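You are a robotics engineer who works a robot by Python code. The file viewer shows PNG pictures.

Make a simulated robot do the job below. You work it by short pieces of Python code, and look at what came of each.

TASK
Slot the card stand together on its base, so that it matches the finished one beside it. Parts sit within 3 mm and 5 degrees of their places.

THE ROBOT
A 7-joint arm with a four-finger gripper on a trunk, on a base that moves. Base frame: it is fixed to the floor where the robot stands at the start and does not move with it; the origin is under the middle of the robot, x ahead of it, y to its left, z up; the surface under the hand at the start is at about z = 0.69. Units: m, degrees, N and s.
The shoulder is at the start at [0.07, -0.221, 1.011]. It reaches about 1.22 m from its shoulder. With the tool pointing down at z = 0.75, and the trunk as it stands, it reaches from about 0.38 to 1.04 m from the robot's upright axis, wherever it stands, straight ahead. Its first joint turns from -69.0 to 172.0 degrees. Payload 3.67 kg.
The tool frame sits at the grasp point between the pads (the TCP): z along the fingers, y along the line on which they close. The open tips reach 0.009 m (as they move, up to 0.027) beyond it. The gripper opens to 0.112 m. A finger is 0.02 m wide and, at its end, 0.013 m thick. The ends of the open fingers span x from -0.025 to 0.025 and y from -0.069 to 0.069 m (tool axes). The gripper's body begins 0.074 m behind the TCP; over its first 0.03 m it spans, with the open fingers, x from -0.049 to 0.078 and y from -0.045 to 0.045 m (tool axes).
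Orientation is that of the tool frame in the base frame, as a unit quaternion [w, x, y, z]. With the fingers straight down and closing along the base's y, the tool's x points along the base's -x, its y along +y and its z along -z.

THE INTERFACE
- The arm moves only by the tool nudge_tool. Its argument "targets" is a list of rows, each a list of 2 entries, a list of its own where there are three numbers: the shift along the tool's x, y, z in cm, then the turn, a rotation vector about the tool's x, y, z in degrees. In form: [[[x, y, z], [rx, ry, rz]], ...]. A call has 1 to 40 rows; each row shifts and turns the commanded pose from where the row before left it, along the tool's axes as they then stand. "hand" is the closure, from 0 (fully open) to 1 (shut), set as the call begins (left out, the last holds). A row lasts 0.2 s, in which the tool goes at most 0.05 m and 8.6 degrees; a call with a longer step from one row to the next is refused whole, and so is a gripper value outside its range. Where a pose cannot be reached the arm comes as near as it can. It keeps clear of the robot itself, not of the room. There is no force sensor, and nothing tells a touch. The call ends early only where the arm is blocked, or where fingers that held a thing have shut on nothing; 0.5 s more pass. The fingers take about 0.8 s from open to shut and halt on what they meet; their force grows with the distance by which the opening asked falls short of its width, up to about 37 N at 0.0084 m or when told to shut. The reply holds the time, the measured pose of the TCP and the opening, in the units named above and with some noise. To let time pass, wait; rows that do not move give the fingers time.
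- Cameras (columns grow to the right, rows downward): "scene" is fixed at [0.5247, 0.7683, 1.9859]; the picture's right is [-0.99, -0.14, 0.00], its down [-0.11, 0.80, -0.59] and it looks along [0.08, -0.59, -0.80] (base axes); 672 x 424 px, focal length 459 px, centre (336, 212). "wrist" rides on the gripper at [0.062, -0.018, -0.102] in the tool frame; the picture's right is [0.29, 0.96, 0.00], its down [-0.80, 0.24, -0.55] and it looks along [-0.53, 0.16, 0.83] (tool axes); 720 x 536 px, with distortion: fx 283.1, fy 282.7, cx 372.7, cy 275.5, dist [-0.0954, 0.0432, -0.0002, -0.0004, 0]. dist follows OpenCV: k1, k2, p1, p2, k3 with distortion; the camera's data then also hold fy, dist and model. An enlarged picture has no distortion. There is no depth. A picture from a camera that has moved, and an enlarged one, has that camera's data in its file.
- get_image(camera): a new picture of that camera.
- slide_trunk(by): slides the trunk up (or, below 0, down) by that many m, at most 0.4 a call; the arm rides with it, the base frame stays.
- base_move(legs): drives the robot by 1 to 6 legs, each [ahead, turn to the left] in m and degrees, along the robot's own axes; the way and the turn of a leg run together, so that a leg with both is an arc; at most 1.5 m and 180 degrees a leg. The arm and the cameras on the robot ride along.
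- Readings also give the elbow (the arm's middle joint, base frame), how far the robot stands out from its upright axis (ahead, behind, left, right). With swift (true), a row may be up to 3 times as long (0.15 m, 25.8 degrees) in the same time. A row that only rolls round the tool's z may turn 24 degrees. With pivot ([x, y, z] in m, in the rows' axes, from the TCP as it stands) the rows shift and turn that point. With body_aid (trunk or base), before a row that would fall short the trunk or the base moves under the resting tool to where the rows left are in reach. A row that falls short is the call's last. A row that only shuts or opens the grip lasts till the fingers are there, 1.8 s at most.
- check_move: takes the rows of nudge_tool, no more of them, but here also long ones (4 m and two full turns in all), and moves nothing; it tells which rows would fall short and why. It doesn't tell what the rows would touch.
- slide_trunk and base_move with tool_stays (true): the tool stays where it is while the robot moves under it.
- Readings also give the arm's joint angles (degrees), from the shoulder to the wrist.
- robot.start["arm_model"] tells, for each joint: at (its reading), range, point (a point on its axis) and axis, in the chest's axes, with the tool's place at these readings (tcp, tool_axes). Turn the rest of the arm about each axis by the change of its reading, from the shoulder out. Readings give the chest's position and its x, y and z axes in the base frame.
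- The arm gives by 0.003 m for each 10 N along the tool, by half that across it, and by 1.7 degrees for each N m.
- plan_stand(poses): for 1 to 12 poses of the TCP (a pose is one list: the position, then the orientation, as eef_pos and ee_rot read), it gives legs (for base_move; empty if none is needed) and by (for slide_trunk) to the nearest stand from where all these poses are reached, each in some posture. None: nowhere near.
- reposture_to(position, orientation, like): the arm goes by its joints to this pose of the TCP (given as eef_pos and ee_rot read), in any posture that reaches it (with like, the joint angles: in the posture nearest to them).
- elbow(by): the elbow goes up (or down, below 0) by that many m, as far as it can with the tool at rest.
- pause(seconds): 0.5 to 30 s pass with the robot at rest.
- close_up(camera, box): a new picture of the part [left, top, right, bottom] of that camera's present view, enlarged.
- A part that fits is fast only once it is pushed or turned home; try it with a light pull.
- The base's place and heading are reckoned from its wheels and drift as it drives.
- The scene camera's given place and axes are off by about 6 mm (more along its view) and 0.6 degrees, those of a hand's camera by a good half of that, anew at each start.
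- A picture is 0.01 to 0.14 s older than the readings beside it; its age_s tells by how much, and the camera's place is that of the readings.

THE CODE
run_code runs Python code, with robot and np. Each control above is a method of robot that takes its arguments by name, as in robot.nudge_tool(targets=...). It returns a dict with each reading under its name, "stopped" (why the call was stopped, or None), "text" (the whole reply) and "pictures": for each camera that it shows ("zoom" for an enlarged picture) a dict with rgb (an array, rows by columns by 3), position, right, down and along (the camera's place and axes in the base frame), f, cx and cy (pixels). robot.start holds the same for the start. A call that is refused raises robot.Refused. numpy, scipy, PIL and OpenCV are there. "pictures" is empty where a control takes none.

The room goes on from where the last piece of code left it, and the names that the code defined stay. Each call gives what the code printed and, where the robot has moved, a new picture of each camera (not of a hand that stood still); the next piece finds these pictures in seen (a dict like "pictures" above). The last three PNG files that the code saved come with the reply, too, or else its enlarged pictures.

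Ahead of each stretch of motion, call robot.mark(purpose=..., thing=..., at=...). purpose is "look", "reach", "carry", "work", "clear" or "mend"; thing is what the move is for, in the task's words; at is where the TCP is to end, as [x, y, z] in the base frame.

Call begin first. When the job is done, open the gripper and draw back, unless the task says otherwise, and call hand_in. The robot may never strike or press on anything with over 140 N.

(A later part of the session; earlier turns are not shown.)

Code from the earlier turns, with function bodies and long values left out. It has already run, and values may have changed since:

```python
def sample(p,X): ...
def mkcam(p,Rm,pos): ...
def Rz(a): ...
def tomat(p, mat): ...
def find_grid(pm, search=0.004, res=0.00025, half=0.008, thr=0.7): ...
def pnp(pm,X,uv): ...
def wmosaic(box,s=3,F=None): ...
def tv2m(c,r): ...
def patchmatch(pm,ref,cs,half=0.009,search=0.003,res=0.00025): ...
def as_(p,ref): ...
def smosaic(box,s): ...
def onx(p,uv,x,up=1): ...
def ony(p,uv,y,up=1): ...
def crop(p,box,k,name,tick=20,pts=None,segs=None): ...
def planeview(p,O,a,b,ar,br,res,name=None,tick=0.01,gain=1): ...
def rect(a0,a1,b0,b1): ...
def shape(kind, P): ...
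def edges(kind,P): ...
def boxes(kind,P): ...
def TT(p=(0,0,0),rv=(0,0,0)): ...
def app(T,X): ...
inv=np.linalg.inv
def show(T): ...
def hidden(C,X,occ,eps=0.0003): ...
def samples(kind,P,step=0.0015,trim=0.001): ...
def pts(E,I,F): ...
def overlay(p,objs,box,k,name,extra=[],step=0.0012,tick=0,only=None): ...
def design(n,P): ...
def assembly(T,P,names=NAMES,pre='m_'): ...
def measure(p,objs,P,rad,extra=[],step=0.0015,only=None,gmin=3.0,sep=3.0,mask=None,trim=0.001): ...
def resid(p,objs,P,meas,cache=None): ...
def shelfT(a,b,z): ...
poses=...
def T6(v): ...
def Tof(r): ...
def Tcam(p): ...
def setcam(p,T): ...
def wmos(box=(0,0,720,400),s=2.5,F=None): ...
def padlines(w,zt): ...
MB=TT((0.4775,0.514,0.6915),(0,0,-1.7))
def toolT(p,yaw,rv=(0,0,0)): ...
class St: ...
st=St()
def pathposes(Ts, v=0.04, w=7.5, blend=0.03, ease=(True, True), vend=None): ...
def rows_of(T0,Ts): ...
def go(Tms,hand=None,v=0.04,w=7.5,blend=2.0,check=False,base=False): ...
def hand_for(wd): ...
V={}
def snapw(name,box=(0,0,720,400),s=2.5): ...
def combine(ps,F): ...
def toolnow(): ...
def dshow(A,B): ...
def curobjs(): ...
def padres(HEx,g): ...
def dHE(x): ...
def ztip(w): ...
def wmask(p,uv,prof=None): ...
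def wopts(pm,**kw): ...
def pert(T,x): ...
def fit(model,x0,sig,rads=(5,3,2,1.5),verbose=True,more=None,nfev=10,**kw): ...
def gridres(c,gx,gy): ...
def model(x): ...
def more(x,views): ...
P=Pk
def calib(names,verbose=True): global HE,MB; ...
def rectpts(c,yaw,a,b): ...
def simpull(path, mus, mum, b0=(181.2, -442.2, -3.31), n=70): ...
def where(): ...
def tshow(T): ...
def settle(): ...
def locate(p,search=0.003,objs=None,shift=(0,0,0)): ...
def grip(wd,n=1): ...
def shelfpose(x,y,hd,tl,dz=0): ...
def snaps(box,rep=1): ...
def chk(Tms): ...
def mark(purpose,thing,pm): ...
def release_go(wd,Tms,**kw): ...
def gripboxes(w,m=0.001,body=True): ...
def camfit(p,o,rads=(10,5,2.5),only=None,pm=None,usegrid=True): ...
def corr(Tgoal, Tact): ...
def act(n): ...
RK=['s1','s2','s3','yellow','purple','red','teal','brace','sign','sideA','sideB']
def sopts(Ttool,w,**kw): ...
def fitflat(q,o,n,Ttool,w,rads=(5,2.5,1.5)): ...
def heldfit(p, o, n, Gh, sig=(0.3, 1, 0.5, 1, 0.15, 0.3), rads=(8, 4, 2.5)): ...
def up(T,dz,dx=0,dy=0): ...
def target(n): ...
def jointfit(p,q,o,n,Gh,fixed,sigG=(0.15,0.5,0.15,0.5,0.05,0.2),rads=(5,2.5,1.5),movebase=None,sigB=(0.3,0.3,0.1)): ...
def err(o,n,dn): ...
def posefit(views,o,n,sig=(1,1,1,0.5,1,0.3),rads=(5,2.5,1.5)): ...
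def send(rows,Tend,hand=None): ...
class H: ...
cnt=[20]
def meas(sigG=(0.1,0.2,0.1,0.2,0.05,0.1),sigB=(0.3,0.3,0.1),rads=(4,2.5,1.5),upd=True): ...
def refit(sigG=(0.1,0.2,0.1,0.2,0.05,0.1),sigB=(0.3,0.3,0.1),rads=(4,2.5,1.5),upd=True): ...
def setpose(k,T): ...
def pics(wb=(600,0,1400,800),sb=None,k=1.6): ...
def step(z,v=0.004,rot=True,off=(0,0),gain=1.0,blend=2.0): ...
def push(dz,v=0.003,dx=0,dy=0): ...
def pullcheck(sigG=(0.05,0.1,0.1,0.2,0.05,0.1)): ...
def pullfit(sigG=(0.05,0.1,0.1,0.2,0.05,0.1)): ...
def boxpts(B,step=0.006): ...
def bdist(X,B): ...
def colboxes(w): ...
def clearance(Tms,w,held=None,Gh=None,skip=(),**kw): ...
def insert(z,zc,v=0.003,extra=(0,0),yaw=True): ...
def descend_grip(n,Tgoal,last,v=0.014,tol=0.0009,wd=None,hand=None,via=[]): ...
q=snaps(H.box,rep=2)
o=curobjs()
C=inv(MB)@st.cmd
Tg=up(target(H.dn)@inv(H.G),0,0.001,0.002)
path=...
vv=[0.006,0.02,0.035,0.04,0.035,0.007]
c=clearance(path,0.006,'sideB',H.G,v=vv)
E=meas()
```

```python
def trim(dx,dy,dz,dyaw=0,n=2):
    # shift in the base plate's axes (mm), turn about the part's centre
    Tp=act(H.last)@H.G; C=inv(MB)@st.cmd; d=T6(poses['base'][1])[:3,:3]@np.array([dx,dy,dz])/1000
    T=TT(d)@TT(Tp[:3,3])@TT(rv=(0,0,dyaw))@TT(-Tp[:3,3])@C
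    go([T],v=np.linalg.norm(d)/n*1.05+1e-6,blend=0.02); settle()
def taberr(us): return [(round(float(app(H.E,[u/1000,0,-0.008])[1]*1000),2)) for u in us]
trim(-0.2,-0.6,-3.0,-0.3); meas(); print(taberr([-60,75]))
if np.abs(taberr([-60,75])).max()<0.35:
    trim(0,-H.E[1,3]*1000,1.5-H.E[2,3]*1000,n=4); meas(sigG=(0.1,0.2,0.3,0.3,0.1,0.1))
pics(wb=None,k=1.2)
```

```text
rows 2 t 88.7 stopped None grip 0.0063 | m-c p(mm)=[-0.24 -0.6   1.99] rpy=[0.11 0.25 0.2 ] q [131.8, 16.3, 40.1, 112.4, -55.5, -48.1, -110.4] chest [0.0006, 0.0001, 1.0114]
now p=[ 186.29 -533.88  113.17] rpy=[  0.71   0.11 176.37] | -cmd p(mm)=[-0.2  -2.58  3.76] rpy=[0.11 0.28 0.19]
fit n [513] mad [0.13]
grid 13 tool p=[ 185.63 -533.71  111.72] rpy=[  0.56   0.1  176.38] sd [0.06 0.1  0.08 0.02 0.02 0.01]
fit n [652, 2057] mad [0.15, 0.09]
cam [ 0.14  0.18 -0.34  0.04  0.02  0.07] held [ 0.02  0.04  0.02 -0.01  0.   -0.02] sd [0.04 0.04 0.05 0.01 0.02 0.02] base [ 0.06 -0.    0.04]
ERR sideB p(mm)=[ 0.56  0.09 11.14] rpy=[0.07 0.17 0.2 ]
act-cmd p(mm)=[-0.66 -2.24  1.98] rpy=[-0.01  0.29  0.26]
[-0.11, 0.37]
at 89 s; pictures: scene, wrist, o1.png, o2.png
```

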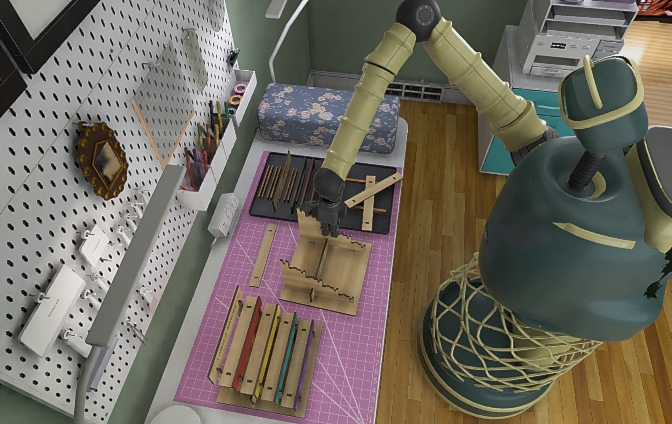

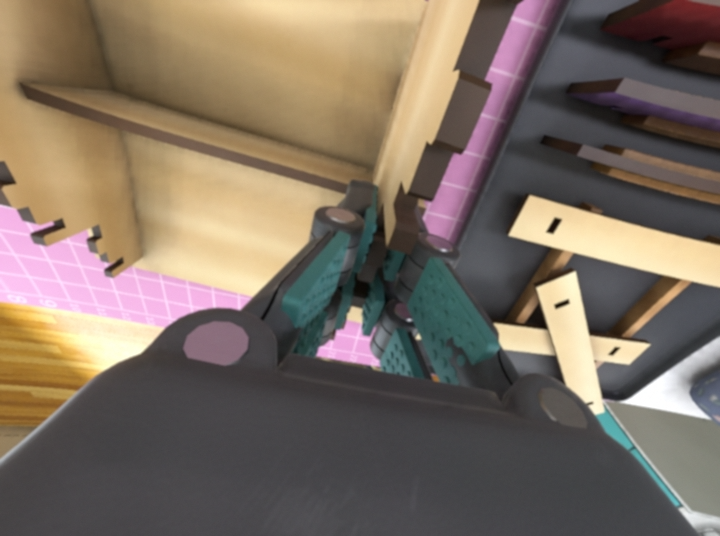

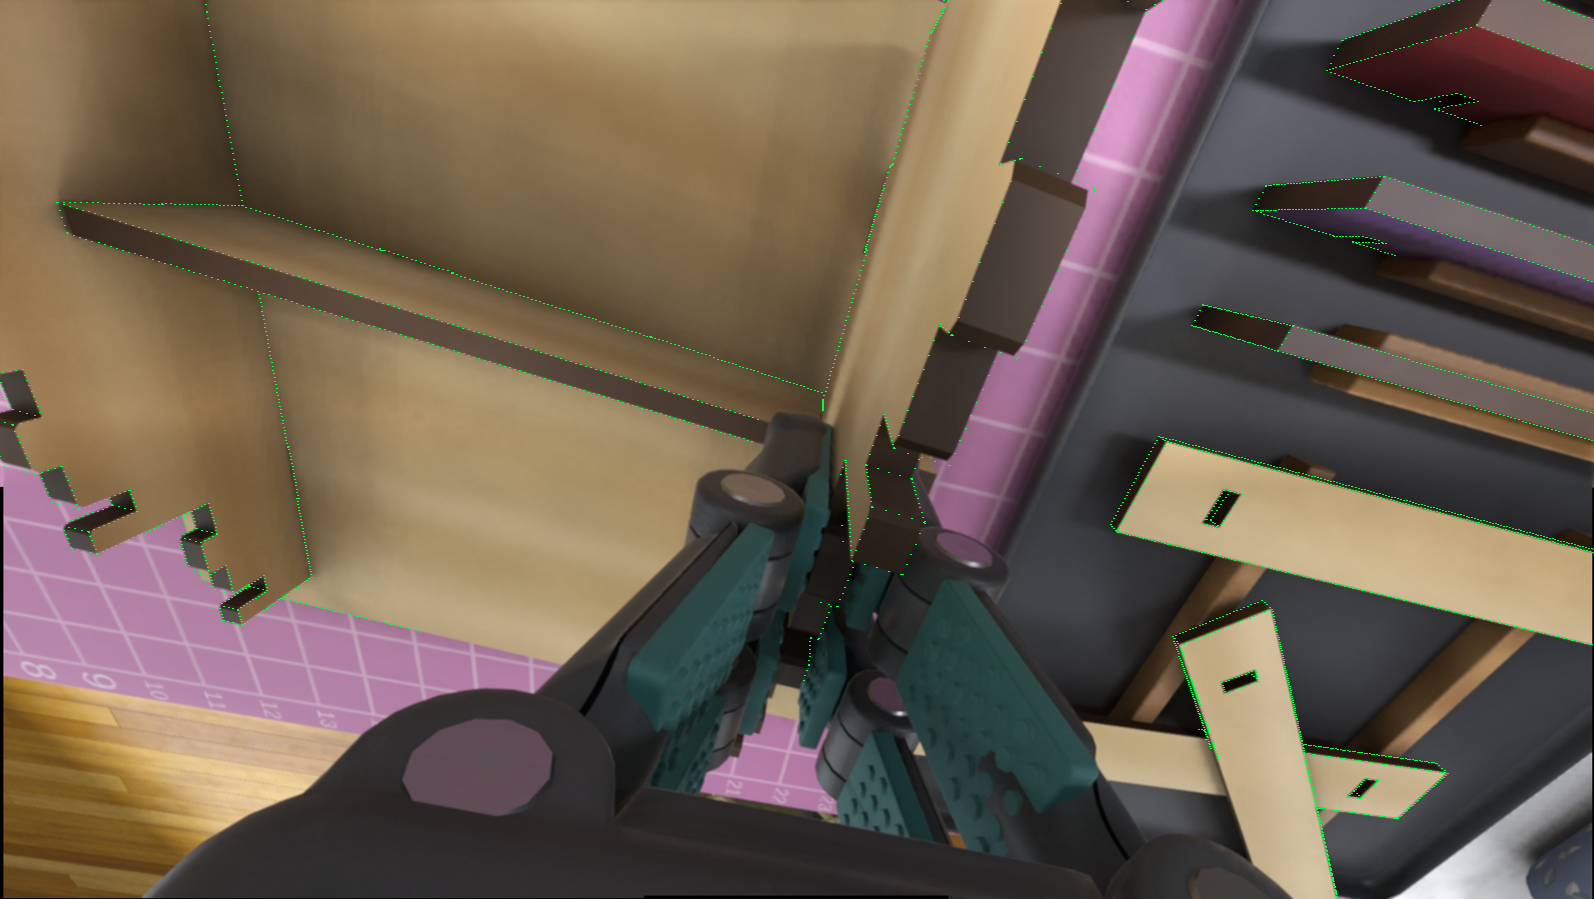

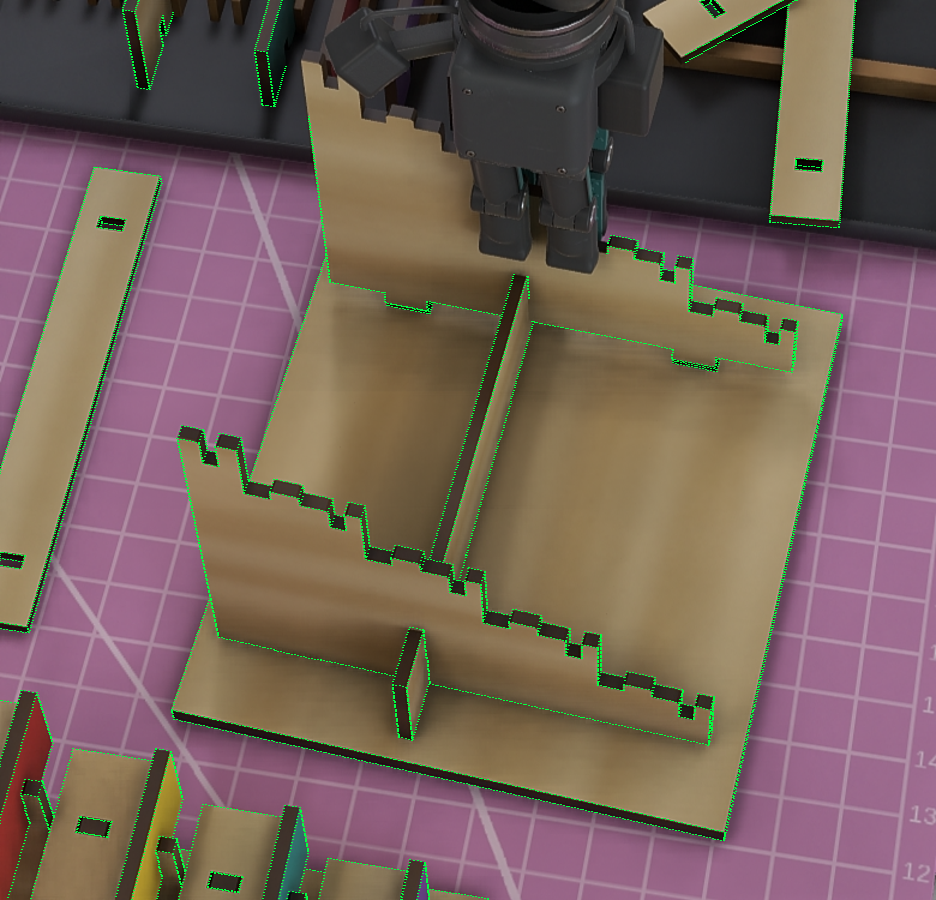

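```python
trim(-0.2,-0.15,-7.5,-0.2,n=4); E=meas(sigG=(0.1,0.2,0.3,0.3,0.1,0.1)); print(taberr([-60,75]))
if E[2,3]<0.0065:
    push(-E[2,3]*1000-6.5); meas(sigG=(0.1,0.2,0.5,0.3,0.2,0.1))
pics(wb=None,k=1.2)
```

```text
rows 4 t 89.8 stopped None grip 0.0063 | m-c p(mm)=[-1.32  0.57  1.79] rpy=[ 0.21 -0.09  0.17] q [131.6, 15.7, 39.5, 112.7, -56.3, -46.9, -109.3] chest [0.0007, -0.0, 1.0114]
now p=[ 185.46 -533.12  103.22] rpy=[  0.54  -0.43 176.08] | -cmd p(mm)=[-0.8  -1.63  1.32] rpy=[-0.08 -0.25  0.09]
fit n [491] mad [0.15]
grid 11 tool p=[ 184.73 -534.02  103.64] rpy=[  0.66  -0.32 175.94] sd [0.06 0.11 0.09 0.02 0.02 0.01]
fit n [648, 2089] mad [0.2, 0.09]
cam [ 0.17  0.65 -0.4  -0.02  0.05  0.07] held [-0.01  0.03  0.3  -0.02  0.04  0.  ] sd [0.05 0.04 0.08 0.01 0.02 0.02] base [0.02 0.09 0.  ]
ERR sideB p(mm)=[0.19 0.17 2.69] rpy=[ 0.12 -0.25 -0.25]
act-cmd p(mm)=[-1.39 -2.01  1.39] rpy=[ 0.03 -0.09  0.02]
[0.44, -0.14]
rows 6 t 91.1 stopped None grip 0.0063 | m-c p(mm)=[-1.12 -0.23  7.08] rpy=[ 0.44 -0.1   0.05] q [131.3, 15.9, 39.3, 112.6, -56.4, -46.5, -109.5] chest [-0.001, 0.0002, 1.0107]
now p=[ 185.29 -533.58  101.01] rpy=[  0.97  -0.26 176.04] | -cmd p(mm)=[-0.98 -2.09  8.29] rpy=[ 0.36 -0.1   0.06]
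fit n [470] mad [0.13]
grid 11 tool p=[ 185.06 -534.57  100.81] rpy=[  0.94  -0.3  175.88] sd [0.06 0.12 0.09 0.03 0.02 0.01]
fit n [621, 2005] mad [0.17, 0.09]
cam [ 0.69  0.86 -0.41 -0.05  0.09  0.12] held [-0.05  0.11  0.07 -0.07 -0.1  -0.01] sd [0.06 0.04 0.08 0.02 0.03 0.02] base [0.4  0.11 0.05]
ERR sideB p(mm)=[ 0.39 -0.08 -0.16] rpy=[ 0.29 -0.07 -0.29]
act-cmd p(mm)=[-0.59 -2.46  7.78] rpy=[ 0.28 -0.03  0.02]
at 91 s; pictures: scene, wrist, o1.png, o2.png
```

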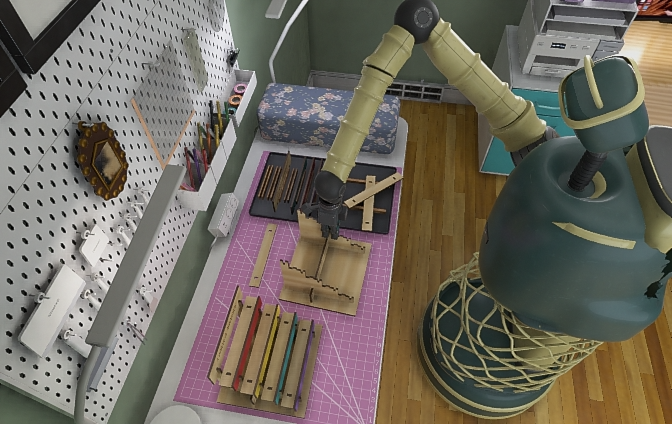

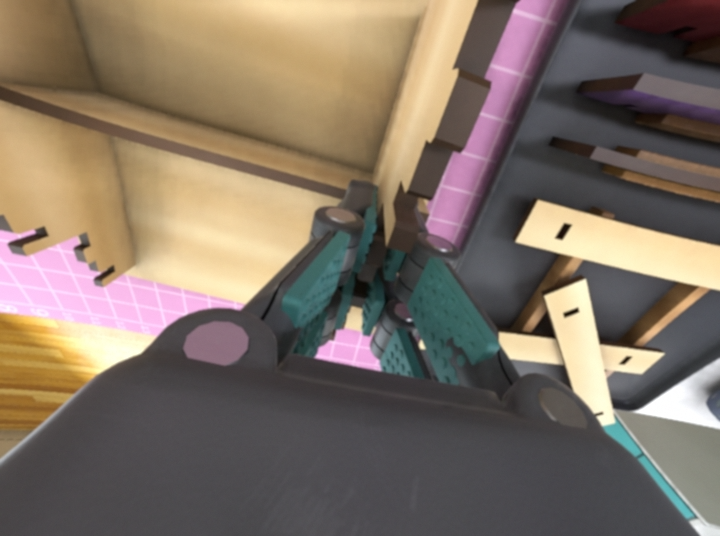

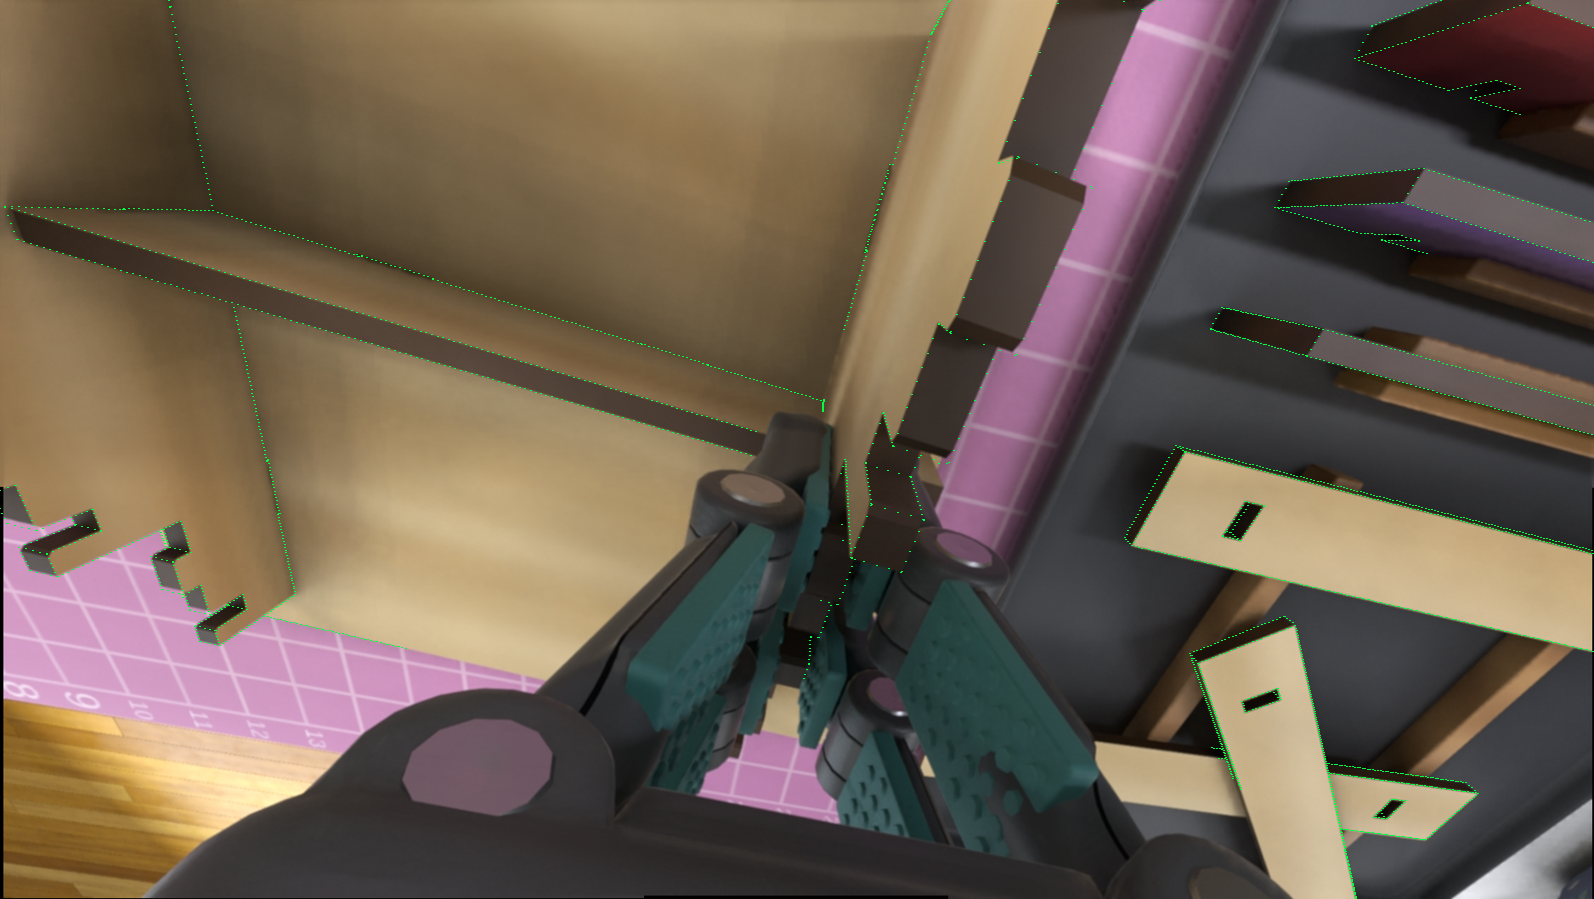

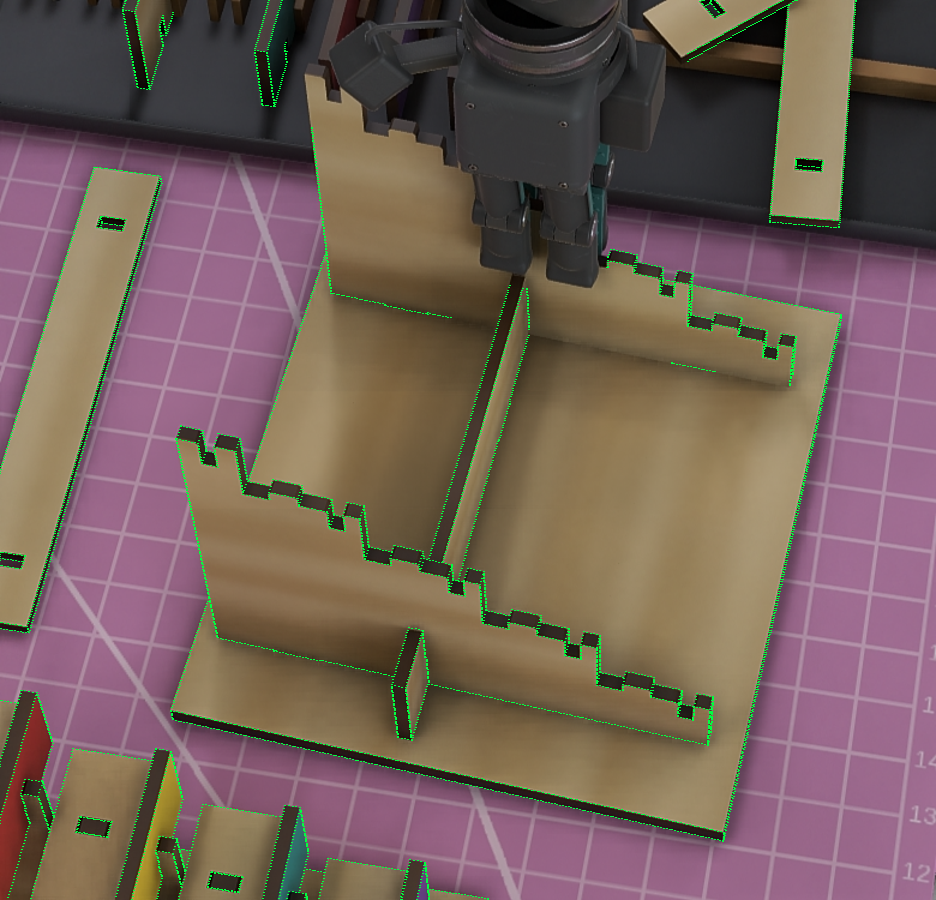

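```python
push(5.5,v=0.004); mark('clear','side plate',(0.18,-0.535,0.17)); grip(0.02)
setpose('sideB',target('sideR')); H.placed.append('sideB'); H.fixed.append('sideB')
def shelfgrasp(n,tip=0.0012):
    v=poses[n][1]; return toolT((v[0]/1000,v[1]/1000,v[2]/1000+tip+0.0268),v[5]+90)
Tgr=shelfgrasp('s3'); C=inv(MB)@st.cmd
go([up(C,0.05,-0.004),toolT((0.165,-0.57,0.175),168)],v=[0.02,0.03])
path=[toolT((0.09,-0.73,0.15),75),up(Tgr,0.05,0.001,0.0015),up(Tgr,0.018,0.001,0.0015)]; vv=[0.04,0.03,0.011]
c=clearance(path,0.044,v=vv,wr=8.3); go(path,v=vv,w=8.3,check=True)
def survey(Tt,w,rep=2):
    q=snaps(H.box,rep=rep); Tb0=T6(poses['base'][1]); Tb=fitflat(q,curobjs(),'base',Tt,w)
    for k in H.placed[1:]: setpose(k,Tb@inv(Tb0)@T6(poses[k][1]))
    for k,dn in(('sideA','sideL'),('sideB','sideR')):
        poses[k][1][2:5]=[9,0,0]
        setpose(k,posefit([(q,sopts(Tt,w,trim=0.0015))],curobjs(),k,sig=(0.5,0.5,0.03,0.5,0.02,0.3))); E=err(curobjs(),k,dn)
        print('  tab y',[round(float(app(E,[(-74+48*i)/1000,0,(40+34*i)/1000])[1]*1000),2) for i in range(4)])
    return q
if c>0.002:
    mark('reach','shelf',Tgr[:3,3]); go(path,v=vv,w=8.3,hand=hand_for(0.044)); settle()
    p=snapw('s3a'); o=curobjs(); pm=camfit(p,o,only=RK); overlay(pm,o,None,0.85,'o1.png',extra=wopts(pm)['extra']); print(tshow(Tgr))
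    q=survey(act('s3a'),0.044); overlay(q,curobjs(),None,1.4,'o2.png')
```

```text
rows 4 t 92.1 stopped None grip 0.0063 | m-c p(mm)=[-1.52 -0.43  1.58] rpy=[ 0.32 -0.1   0.05] q [131.4, 15.7, 39.3, 112.7, -56.4, -46.5, -109.3] chest [-0.0005, -0.0001, 1.0103]
now p=[ 184.45 -533.63  100.79] rpy=[  0.77  -0.32 175.9 ] | -cmd p(mm)=[-1.82 -2.1   2.58] rpy=[ 0.15 -0.15 -0.09]
rows 1 t 92.6 stopped None grip 0.0201 | m-c p(mm)=[-1.32 -0.73  1.28] rpy=[ 0.32 -0.1   0.05] q [131.4, 15.8, 39.2, 112.7, -56.4, -46.5, -109.4] chest [-0.0005, 0.0001, 1.0105]
rows 7 t 94.5 stopped None grip 0.0201 | m-c p(mm)=[-0.59  1.56  0.97] rpy=[ 0.03 -0.02  0.1 ] q [139.3, 20.5, 39.3, 116.3, -51.8, -52.0, -105.4] chest [0.0014, -0.001, 1.0104]
rows 20 clear: [(('hand', 's3'), 14.6, 19), (('hand', 's2'), 19.7, 19), (('hand', 'sideB'), 19.9, 0)]
20 every row is in reach
rows 20 t 98.8 stopped None grip 0.044 | m-c p(mm)=[-0.53  0.1   1.21] rpy=[ 0.28 -0.04 -0.07] q [149.4, 9.3, -0.3, 133.3, -26.3, -17.5, -22.4] chest [0.0011, -0.0008, 1.0099]
now p=[  72.32 -777.34   72.01] rpy=[ 0.24  0.08 44.32] | -cmd p(mm)=[-1.22 -0.98  1.87] rpy=[ 0.24  0.07 -0.08]
fit n [1107] mad [0.14]
grid 0 tool p=[  73.11 -777.69   70.81] rpy=[ 0.28  0.15 44.39] sd [0.03 0.06 0.04 0.02 0.01 0.01]
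p=[  72.5  -777.82   52.14] rpy=[ 0.   0.  44.4]
fit n [547] mad [0.06]
base [ 182.46 -442.53    9.      0.      0.     -3.76]
fit n [639] mad [0.08]
sideA d [-0.01 -0.09 -0.    0.   -0.01  0.01] sd [0.03 0.05 0.03 0.03 0.02 0.02]
ERR sideA p(mm)=[-0.29 -0.01 -0.  ] rpy=[ 0.   -0.   -0.13]
  tab y [0.15, 0.04, -0.07, -0.17]
fit n [570] mad [0.08]
sideB d [ 0.16 -0.05 -0.    0.02 -0.   -0.14] sd [0.04 0.08 0.03 0.05 0.02 0.03]
ERR sideB p(mm)=[ 0.16 -0.04 -0.  ] rpy=[ 0.02 -0.   -0.14]
  tab y [0.13, 0.0, -0.12, -0.25]
at 99 s; pictures: scene, wrist, o1.png, o2.png
```

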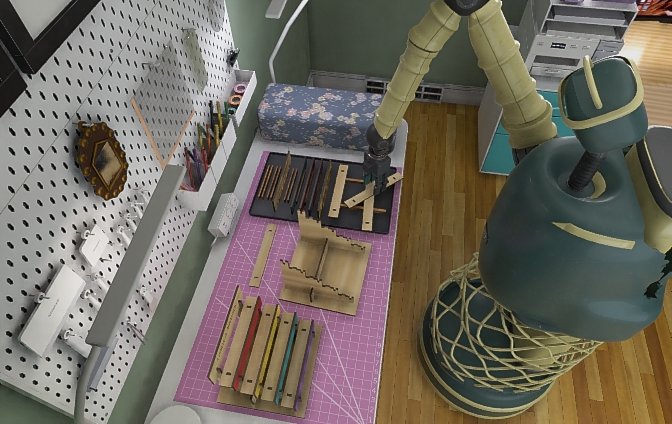

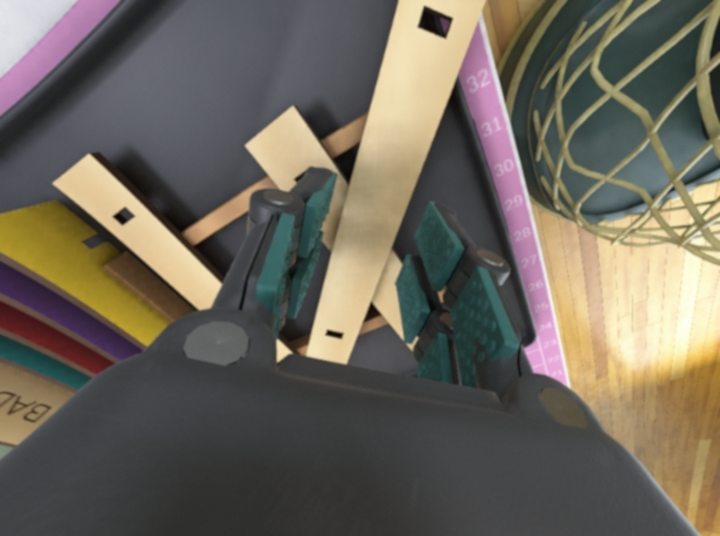

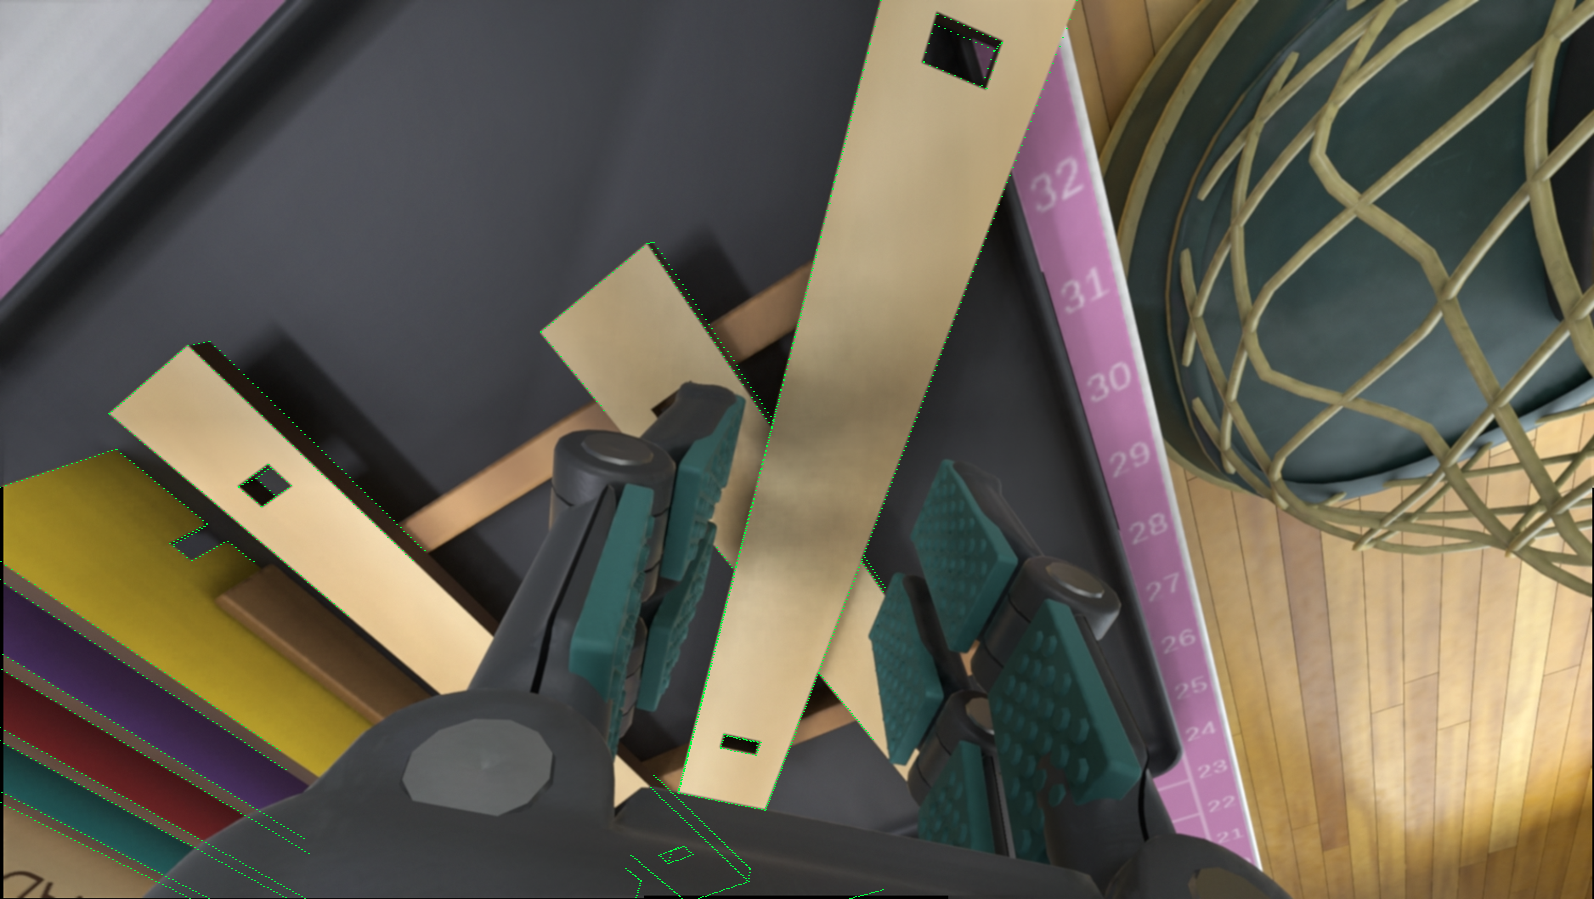

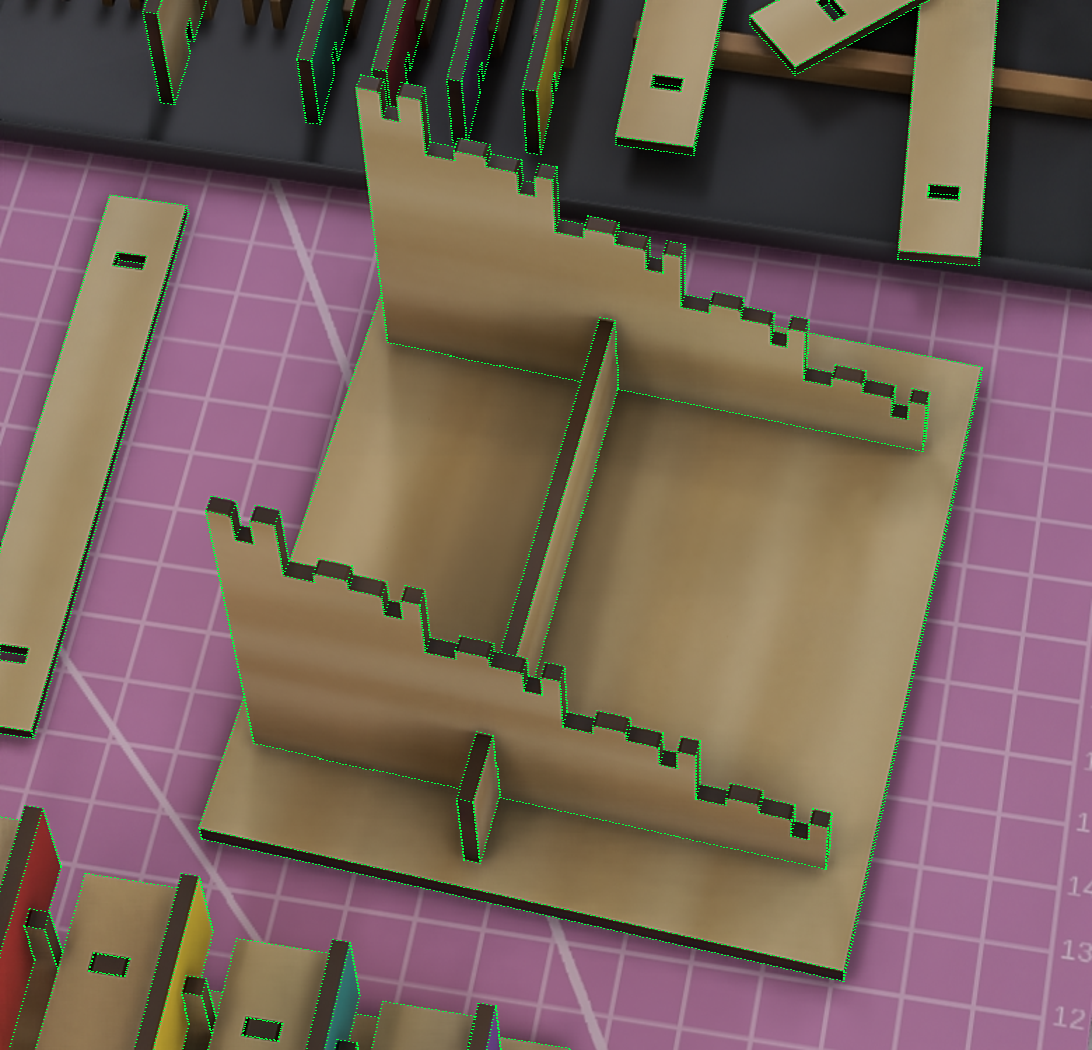

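```python
def shelf_grip(n,last,tip=0.0012,ztol=(-0.0011,0.0008),use=None):
    Tgoal=shelfgrasp(n,tip); use=use or RK
    go([corr(Tgoal,act(last))],v=0.008); settle()
    for k in range(2):
        cnt[0]+=1; nm='g%d'%cnt[0]; p=snapw(nm); o=curobjs(); pm=camfit(p,o,only=use); H.last=nm
        d=act(nm)[:3,3]-Tgoal[:3,3]; print('grasp offset',(d*1000).round(2))
        if ztol[0]<d[2]<ztol[1] or k==1: break
        go([up(inv(MB)@st.cmd,-d[2])],v=0.002,blend=0.02); settle()
    grip(0.022,3); settle()
    if n in RK: RK.remove(n)
    nm+='c'; p=snapw(nm); pm=camfit(p,o,only=[k for k in use if k!=n]); H.last=nm; H.n=n
    G0=inv(act(nm))@o[n][1]; print('G0',show(G0))
    yw=np.degrees(np.arctan2(G0[1,0],G0[0,0])); G0=pert(G0,[0,-G0[1,3]*1000,0,0,0,-90-yw])
    H.G=heldfit(p,o,n,G0,sig=(0.5,0.5,0.3,0.5,0.3,0.3)); print(show(H.G)); o[n]=('shelf',act(nm)@H.G)
    overlay(pm,o,None,0.85,'o1.png',extra=wopts(pm)['extra'])
shelf_grip('s3','s3a')
```

```text
rows 5 t 100.2 stopped None grip 0.044 | m-c p(mm)=[-1.62 -0.39 -0.32] rpy=[0.05 0.15 0.02] q [146.9, 8.1, -0.9, 133.2, -26.5, -14.9, -21.9] chest [0.0012, -0.0006, 1.0099]
now p=[  70.77 -778.49   50.98] rpy=[-0.36  0.14 44.26] | -cmd p(mm)=[-2.2  -1.98 -0.49] rpy=[-0.07  0.3  -0.16]
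fit n [863] mad [0.12]
grid 0 tool p=[  72.14 -779.     51.36] rpy=[-0.28  0.18 44.41] sd [0.03 0.04 0.03 0.02 0.01 0.01]
grasp offset [-0.37 -1.18 -0.79]
rows 3 t 101.2 stopped None grip 0.032 | m-c p(mm)=[-1.62 -0.69 -0.32] rpy=[0.2  0.08 0.02] q [146.9, 8.2, -0.9, 133.2, -26.6, -15.0, -22.0] chest [0.0011, -0.0008, 1.0099]
now p=[  70.87 -778.73   50.97] rpy=[-0.27  0.14 44.27] | -cmd p(mm)=[-2.11 -2.22 -0.51] rpy=[ 0.01  0.3  -0.15]
fit n [373] mad [0.5]
grid 0 tool p=[  68.55 -779.3    54.41] rpy=[-0.54  0.54 45.1 ] sd [0.05 0.22 0.13 0.05 0.03 0.04]
G0 p(mm)=[-4.25 -1.76 30.21] rpy=[-179.16   -0.02  -89.3 ]
fit n [149] mad [0.13]
held d [-0.66 -0.08 -1.95 -1.26  0.35  0.04] sd [0.06 0.05 0.15 0.46 0.11 0.02]
p(mm)=[-4.91 -0.08 28.27] rpy=[-179.51   -1.28  -89.95]
at 101 s; pictures: scene, wrist, o1.png
```

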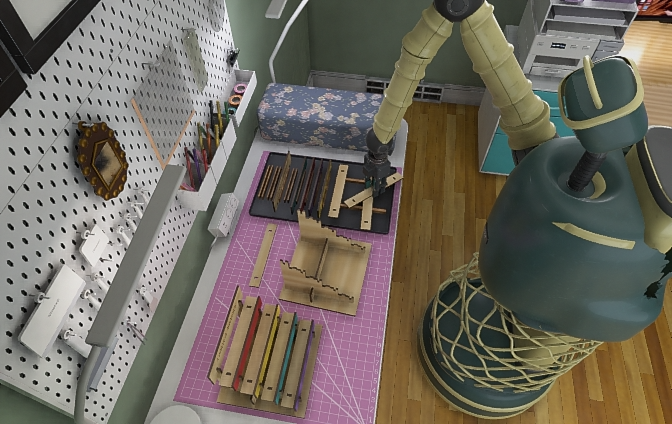

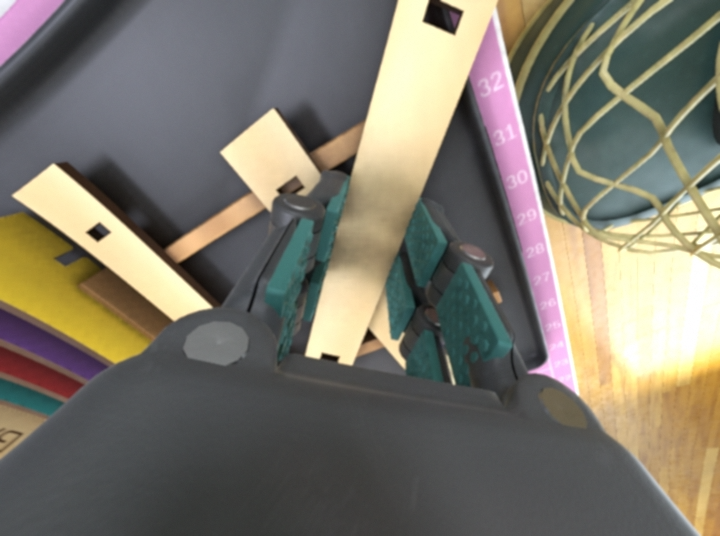

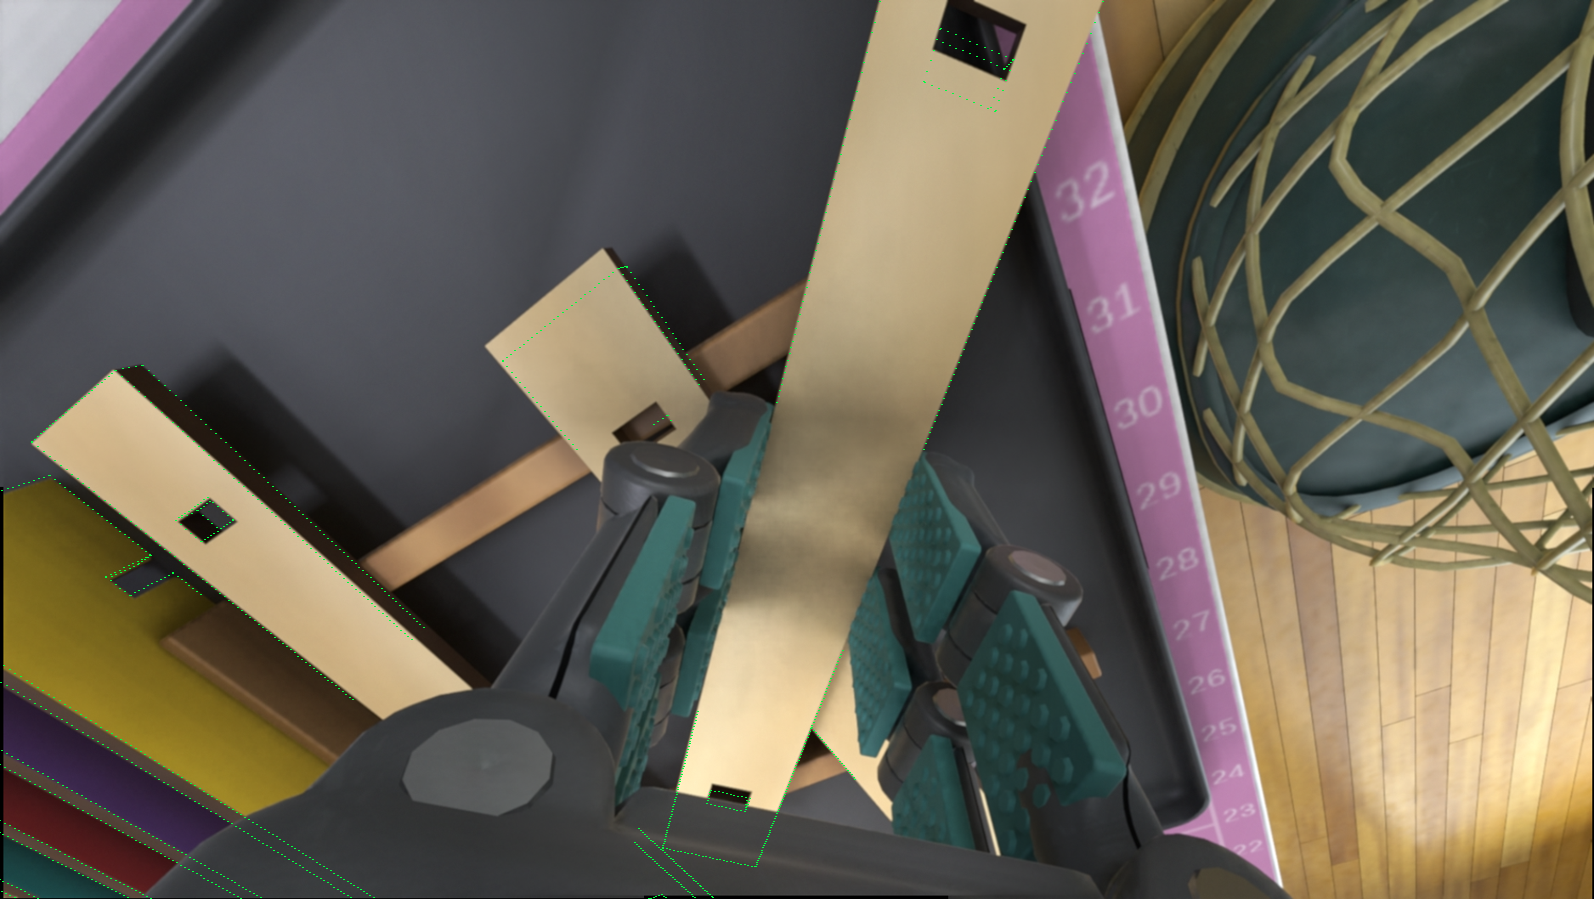

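```python
nm=H.last; p=V[nm]; p['Tm']=V[nm[:-1]]['Tm'].copy(); o=curobjs()
def shelf_held(n,nm):
    p=V[nm]; o=curobjs(); p['Tm']=V[nm[:-1]]['Tm'].copy(); G0=inv(act(nm))@o[n][1]; print('G0',show(G0))
    yw=np.degrees(np.arctan2(G0[1,0],G0[0,0])); G0=pert(G0,[0,-G0[1,3]*1000,0,0,0,-90-yw])
    H.G=heldfit(p,o,n,G0,sig=(0.5,0.5,0.3,0.5,0.3,0.3)); print(show(H.G)); o[n]=('shelf',act(nm)@H.G); pm=setcam(p,p['Tm'])
    overlay(pm,o,None,0.85,'o1.png',extra=wopts(pm)['extra'])
shelf_held('s3',nm)
def shelf_grip(n,last,tip=0.0012,ztol=(-0.0011,0.0008),use=None):
    Tgoal=shelfgrasp(n,tip); use=use or RK
    go([corr(Tgoal,act(last))],v=0.008); settle()
    for k in range(2):
        cnt[0]+=1; nm='g%d'%cnt[0]; p=snapw(nm); o=curobjs(); pm=camfit(p,o,only=use); H.last=nm
        d=act(nm)[:3,3]-Tgoal[:3,3]; print('grasp offset',(d*1000).round(2))
        if ztol[0]<d[2]<ztol[1] or k==1: break
        go([up(inv(MB)@st.cmd,-d[2])],v=0.002,blend=0.02); settle()
    grip(0.022,3); settle()
    if n in RK: RK.remove(n)
    nm+='c'; p=snapw(nm); H.last=nm; H.n=n; shelf_held(n,nm)
```

```text
G0 p(mm)=[-1.25  0.63 27.21] rpy=[-179.59   -0.09  -89.99]
fit n [217] mad [0.05]
held d [ 0.18 -0.25  0.35  0.06 -0.26  0.08] sd [0.03 0.02 0.1  0.21 0.09 0.01]
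p(mm)=[-1.06 -0.25 27.55] rpy=[-179.33   -0.03  -89.92]
at 101 s; pictures: o1.png
```

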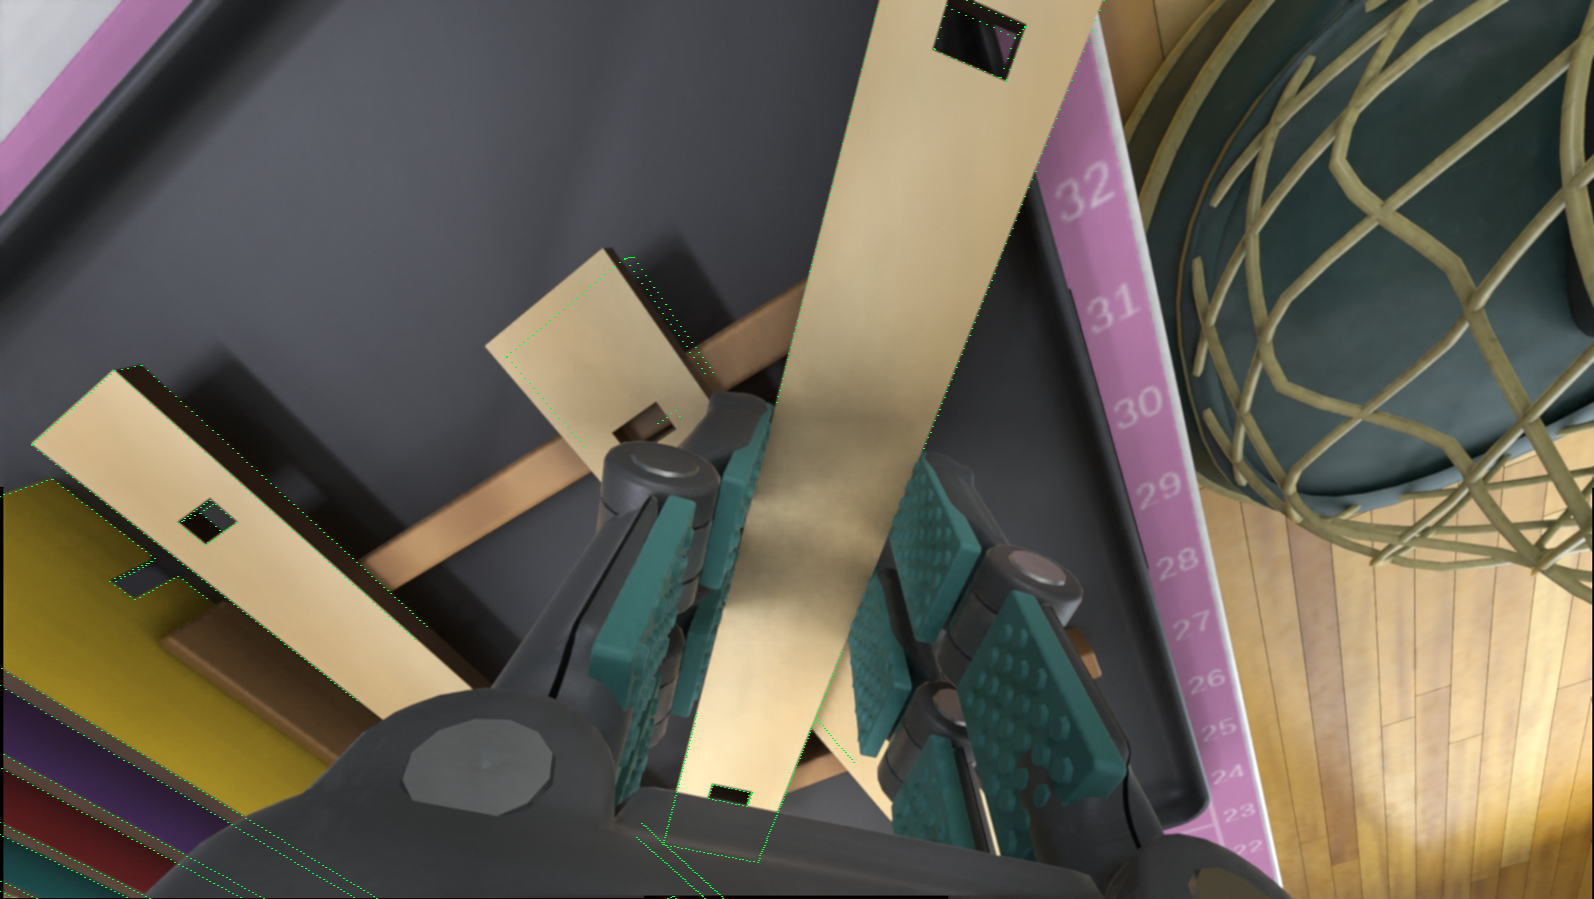

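```python
def seat(dn):
    # where the part belongs, from the two sides as they really stand
    kd,D=design(dn,P)
    if dn[:4] in('side','brac','base'): return T6(poses['base'][1])@D
    u,z=D[0,3],D[2,3]; a=app(T6(poses['sideA'][1]),[u,0,z]); b=app(T6(poses['sideB'][1]),[u,0,z]); d=a-b
    c=(a+b)/2; c[2]=0.009+z
    return TT(c,(0,0,np.degrees(np.arctan2(-d[0],d[1]))))
target=seat
def refit(sigG=(0.1,0.2,0.1,0.2,0.05,0.1),sigB=(0.3,0.3,0.1),rads=(4,2.5,1.5),upd=True):
    p=V[H.last]; q=H.q
    vs,G2=jointfit(p,q,curobjs(),H.n,H.G,H.fixed,sigG=sigG,rads=rads,movebase=H.placed,sigB=sigB); H.vs=vs; H.G=G2
    for k in H.placed: setpose(k,vs[0][1][k][1])
    H.E=inv(seat(H.dn))@vs[0][1][H.n][1]
    print('ERR',H.n,show(H.E),' ends L,R',[(app(H.E,[0,s*0.09,0])*1000-[0,s*90,0]).round(2) for s in(1,-1)]); print('act-cmd',dshow(act(H.last),inv(MB)@st.cmd))
    return H.E
H.dn='shelf0'; H.box=(270,195,385,325); C=inv(MB)@st.cmd; Tg=up(target(H.dn)@inv(H.G),0,0.0007,0.0017); print(tshow(Tg))
path=[up(C,0.02),toolT((0.07,-0.74,0.105),60),toolT((0.075,-0.66,0.11),82),up(Tg,0.034,-0.016,-0.01),up(Tg,0.017,-0.003)]; vv=[0.012,0.03,0.035,0.035,0.007]
c=clearance(path,0.032,'s3',H.G,v=vv); go(path,v=vv,check=True)
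if c>0.002:
    mark('carry','shelf',Tg[:3,3]); go(path,v=vv); settle()
    meas(sigG=(0.2,0.2,0.3,0.3,0.15,0.1),rads=(6,3,1.5)); print(show(H.G)); pics(wb=None,k=1.4)
```

```text
p=[ 108.95 -436.56   70.56] rpy=[-0.67  0.01 86.47]
rows 19 clear: [(('part', 's2'), 2.6, 0), (('hand', 's2'), 3.2, 0), (('part', 'sideA'), 3.3, 18), (('part', 'sideB'), 3.3, 18), (('hand', 'sideB'), 4.5, 11), (('part', 's1'), 11.7, 0)]
19 every row is in reach
rows 19 t 105.3 stopped None grip 0.032 | m-c p(mm)=[-1.63  0.69  1.66] rpy=[ 0.21 -0.02  0.22] q [142.9, -8.1, 32.3, 116.4, -27.1, -30.9, -30.3] chest [0.0008, 0.0004, 1.0108]
now p=[ 105.18 -437.79   88.28] rpy=[-0.48  0.01 86.63] | -cmd p(mm)=[-0.8  -1.2   0.72] rpy=[ 0.19 -0.01  0.16]
fit n [562] mad [0.09]
grid 12 tool p=[ 105.11 -437.79   88.99] rpy=[-0.46  0.15 86.66] sd [0.03 0.05 0.03 0.02 0.01 0.01]
fit n [718, 1960] mad [0.09, 0.09]
cam [-0.03 -0.04 -0.02  0.01  0.    0.01] held [ 0.41  0.07  0.29  0.06  0.15 -0.02] sd [0.05 0.02 0.13 0.2  0.05 0.01] base [-0.05 -0.01  0.01]
ERR s3 p(mm)=[-3.29 -0.04 18.13] rpy=[0.05 0.09 0.21]  ends L,R [array([-3.62, -0.04, 18.22]), array([-2.96, -0.04, 18.05])]
act-cmd p(mm)=[-0.87 -1.25  1.42] rpy=[0.21 0.14 0.19]
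p(mm)=[-0.66 -0.19 27.84] rpy=[-179.48    0.03  -89.94]
at 105 s; pictures: scene, wrist, o1.png, o2.png
```

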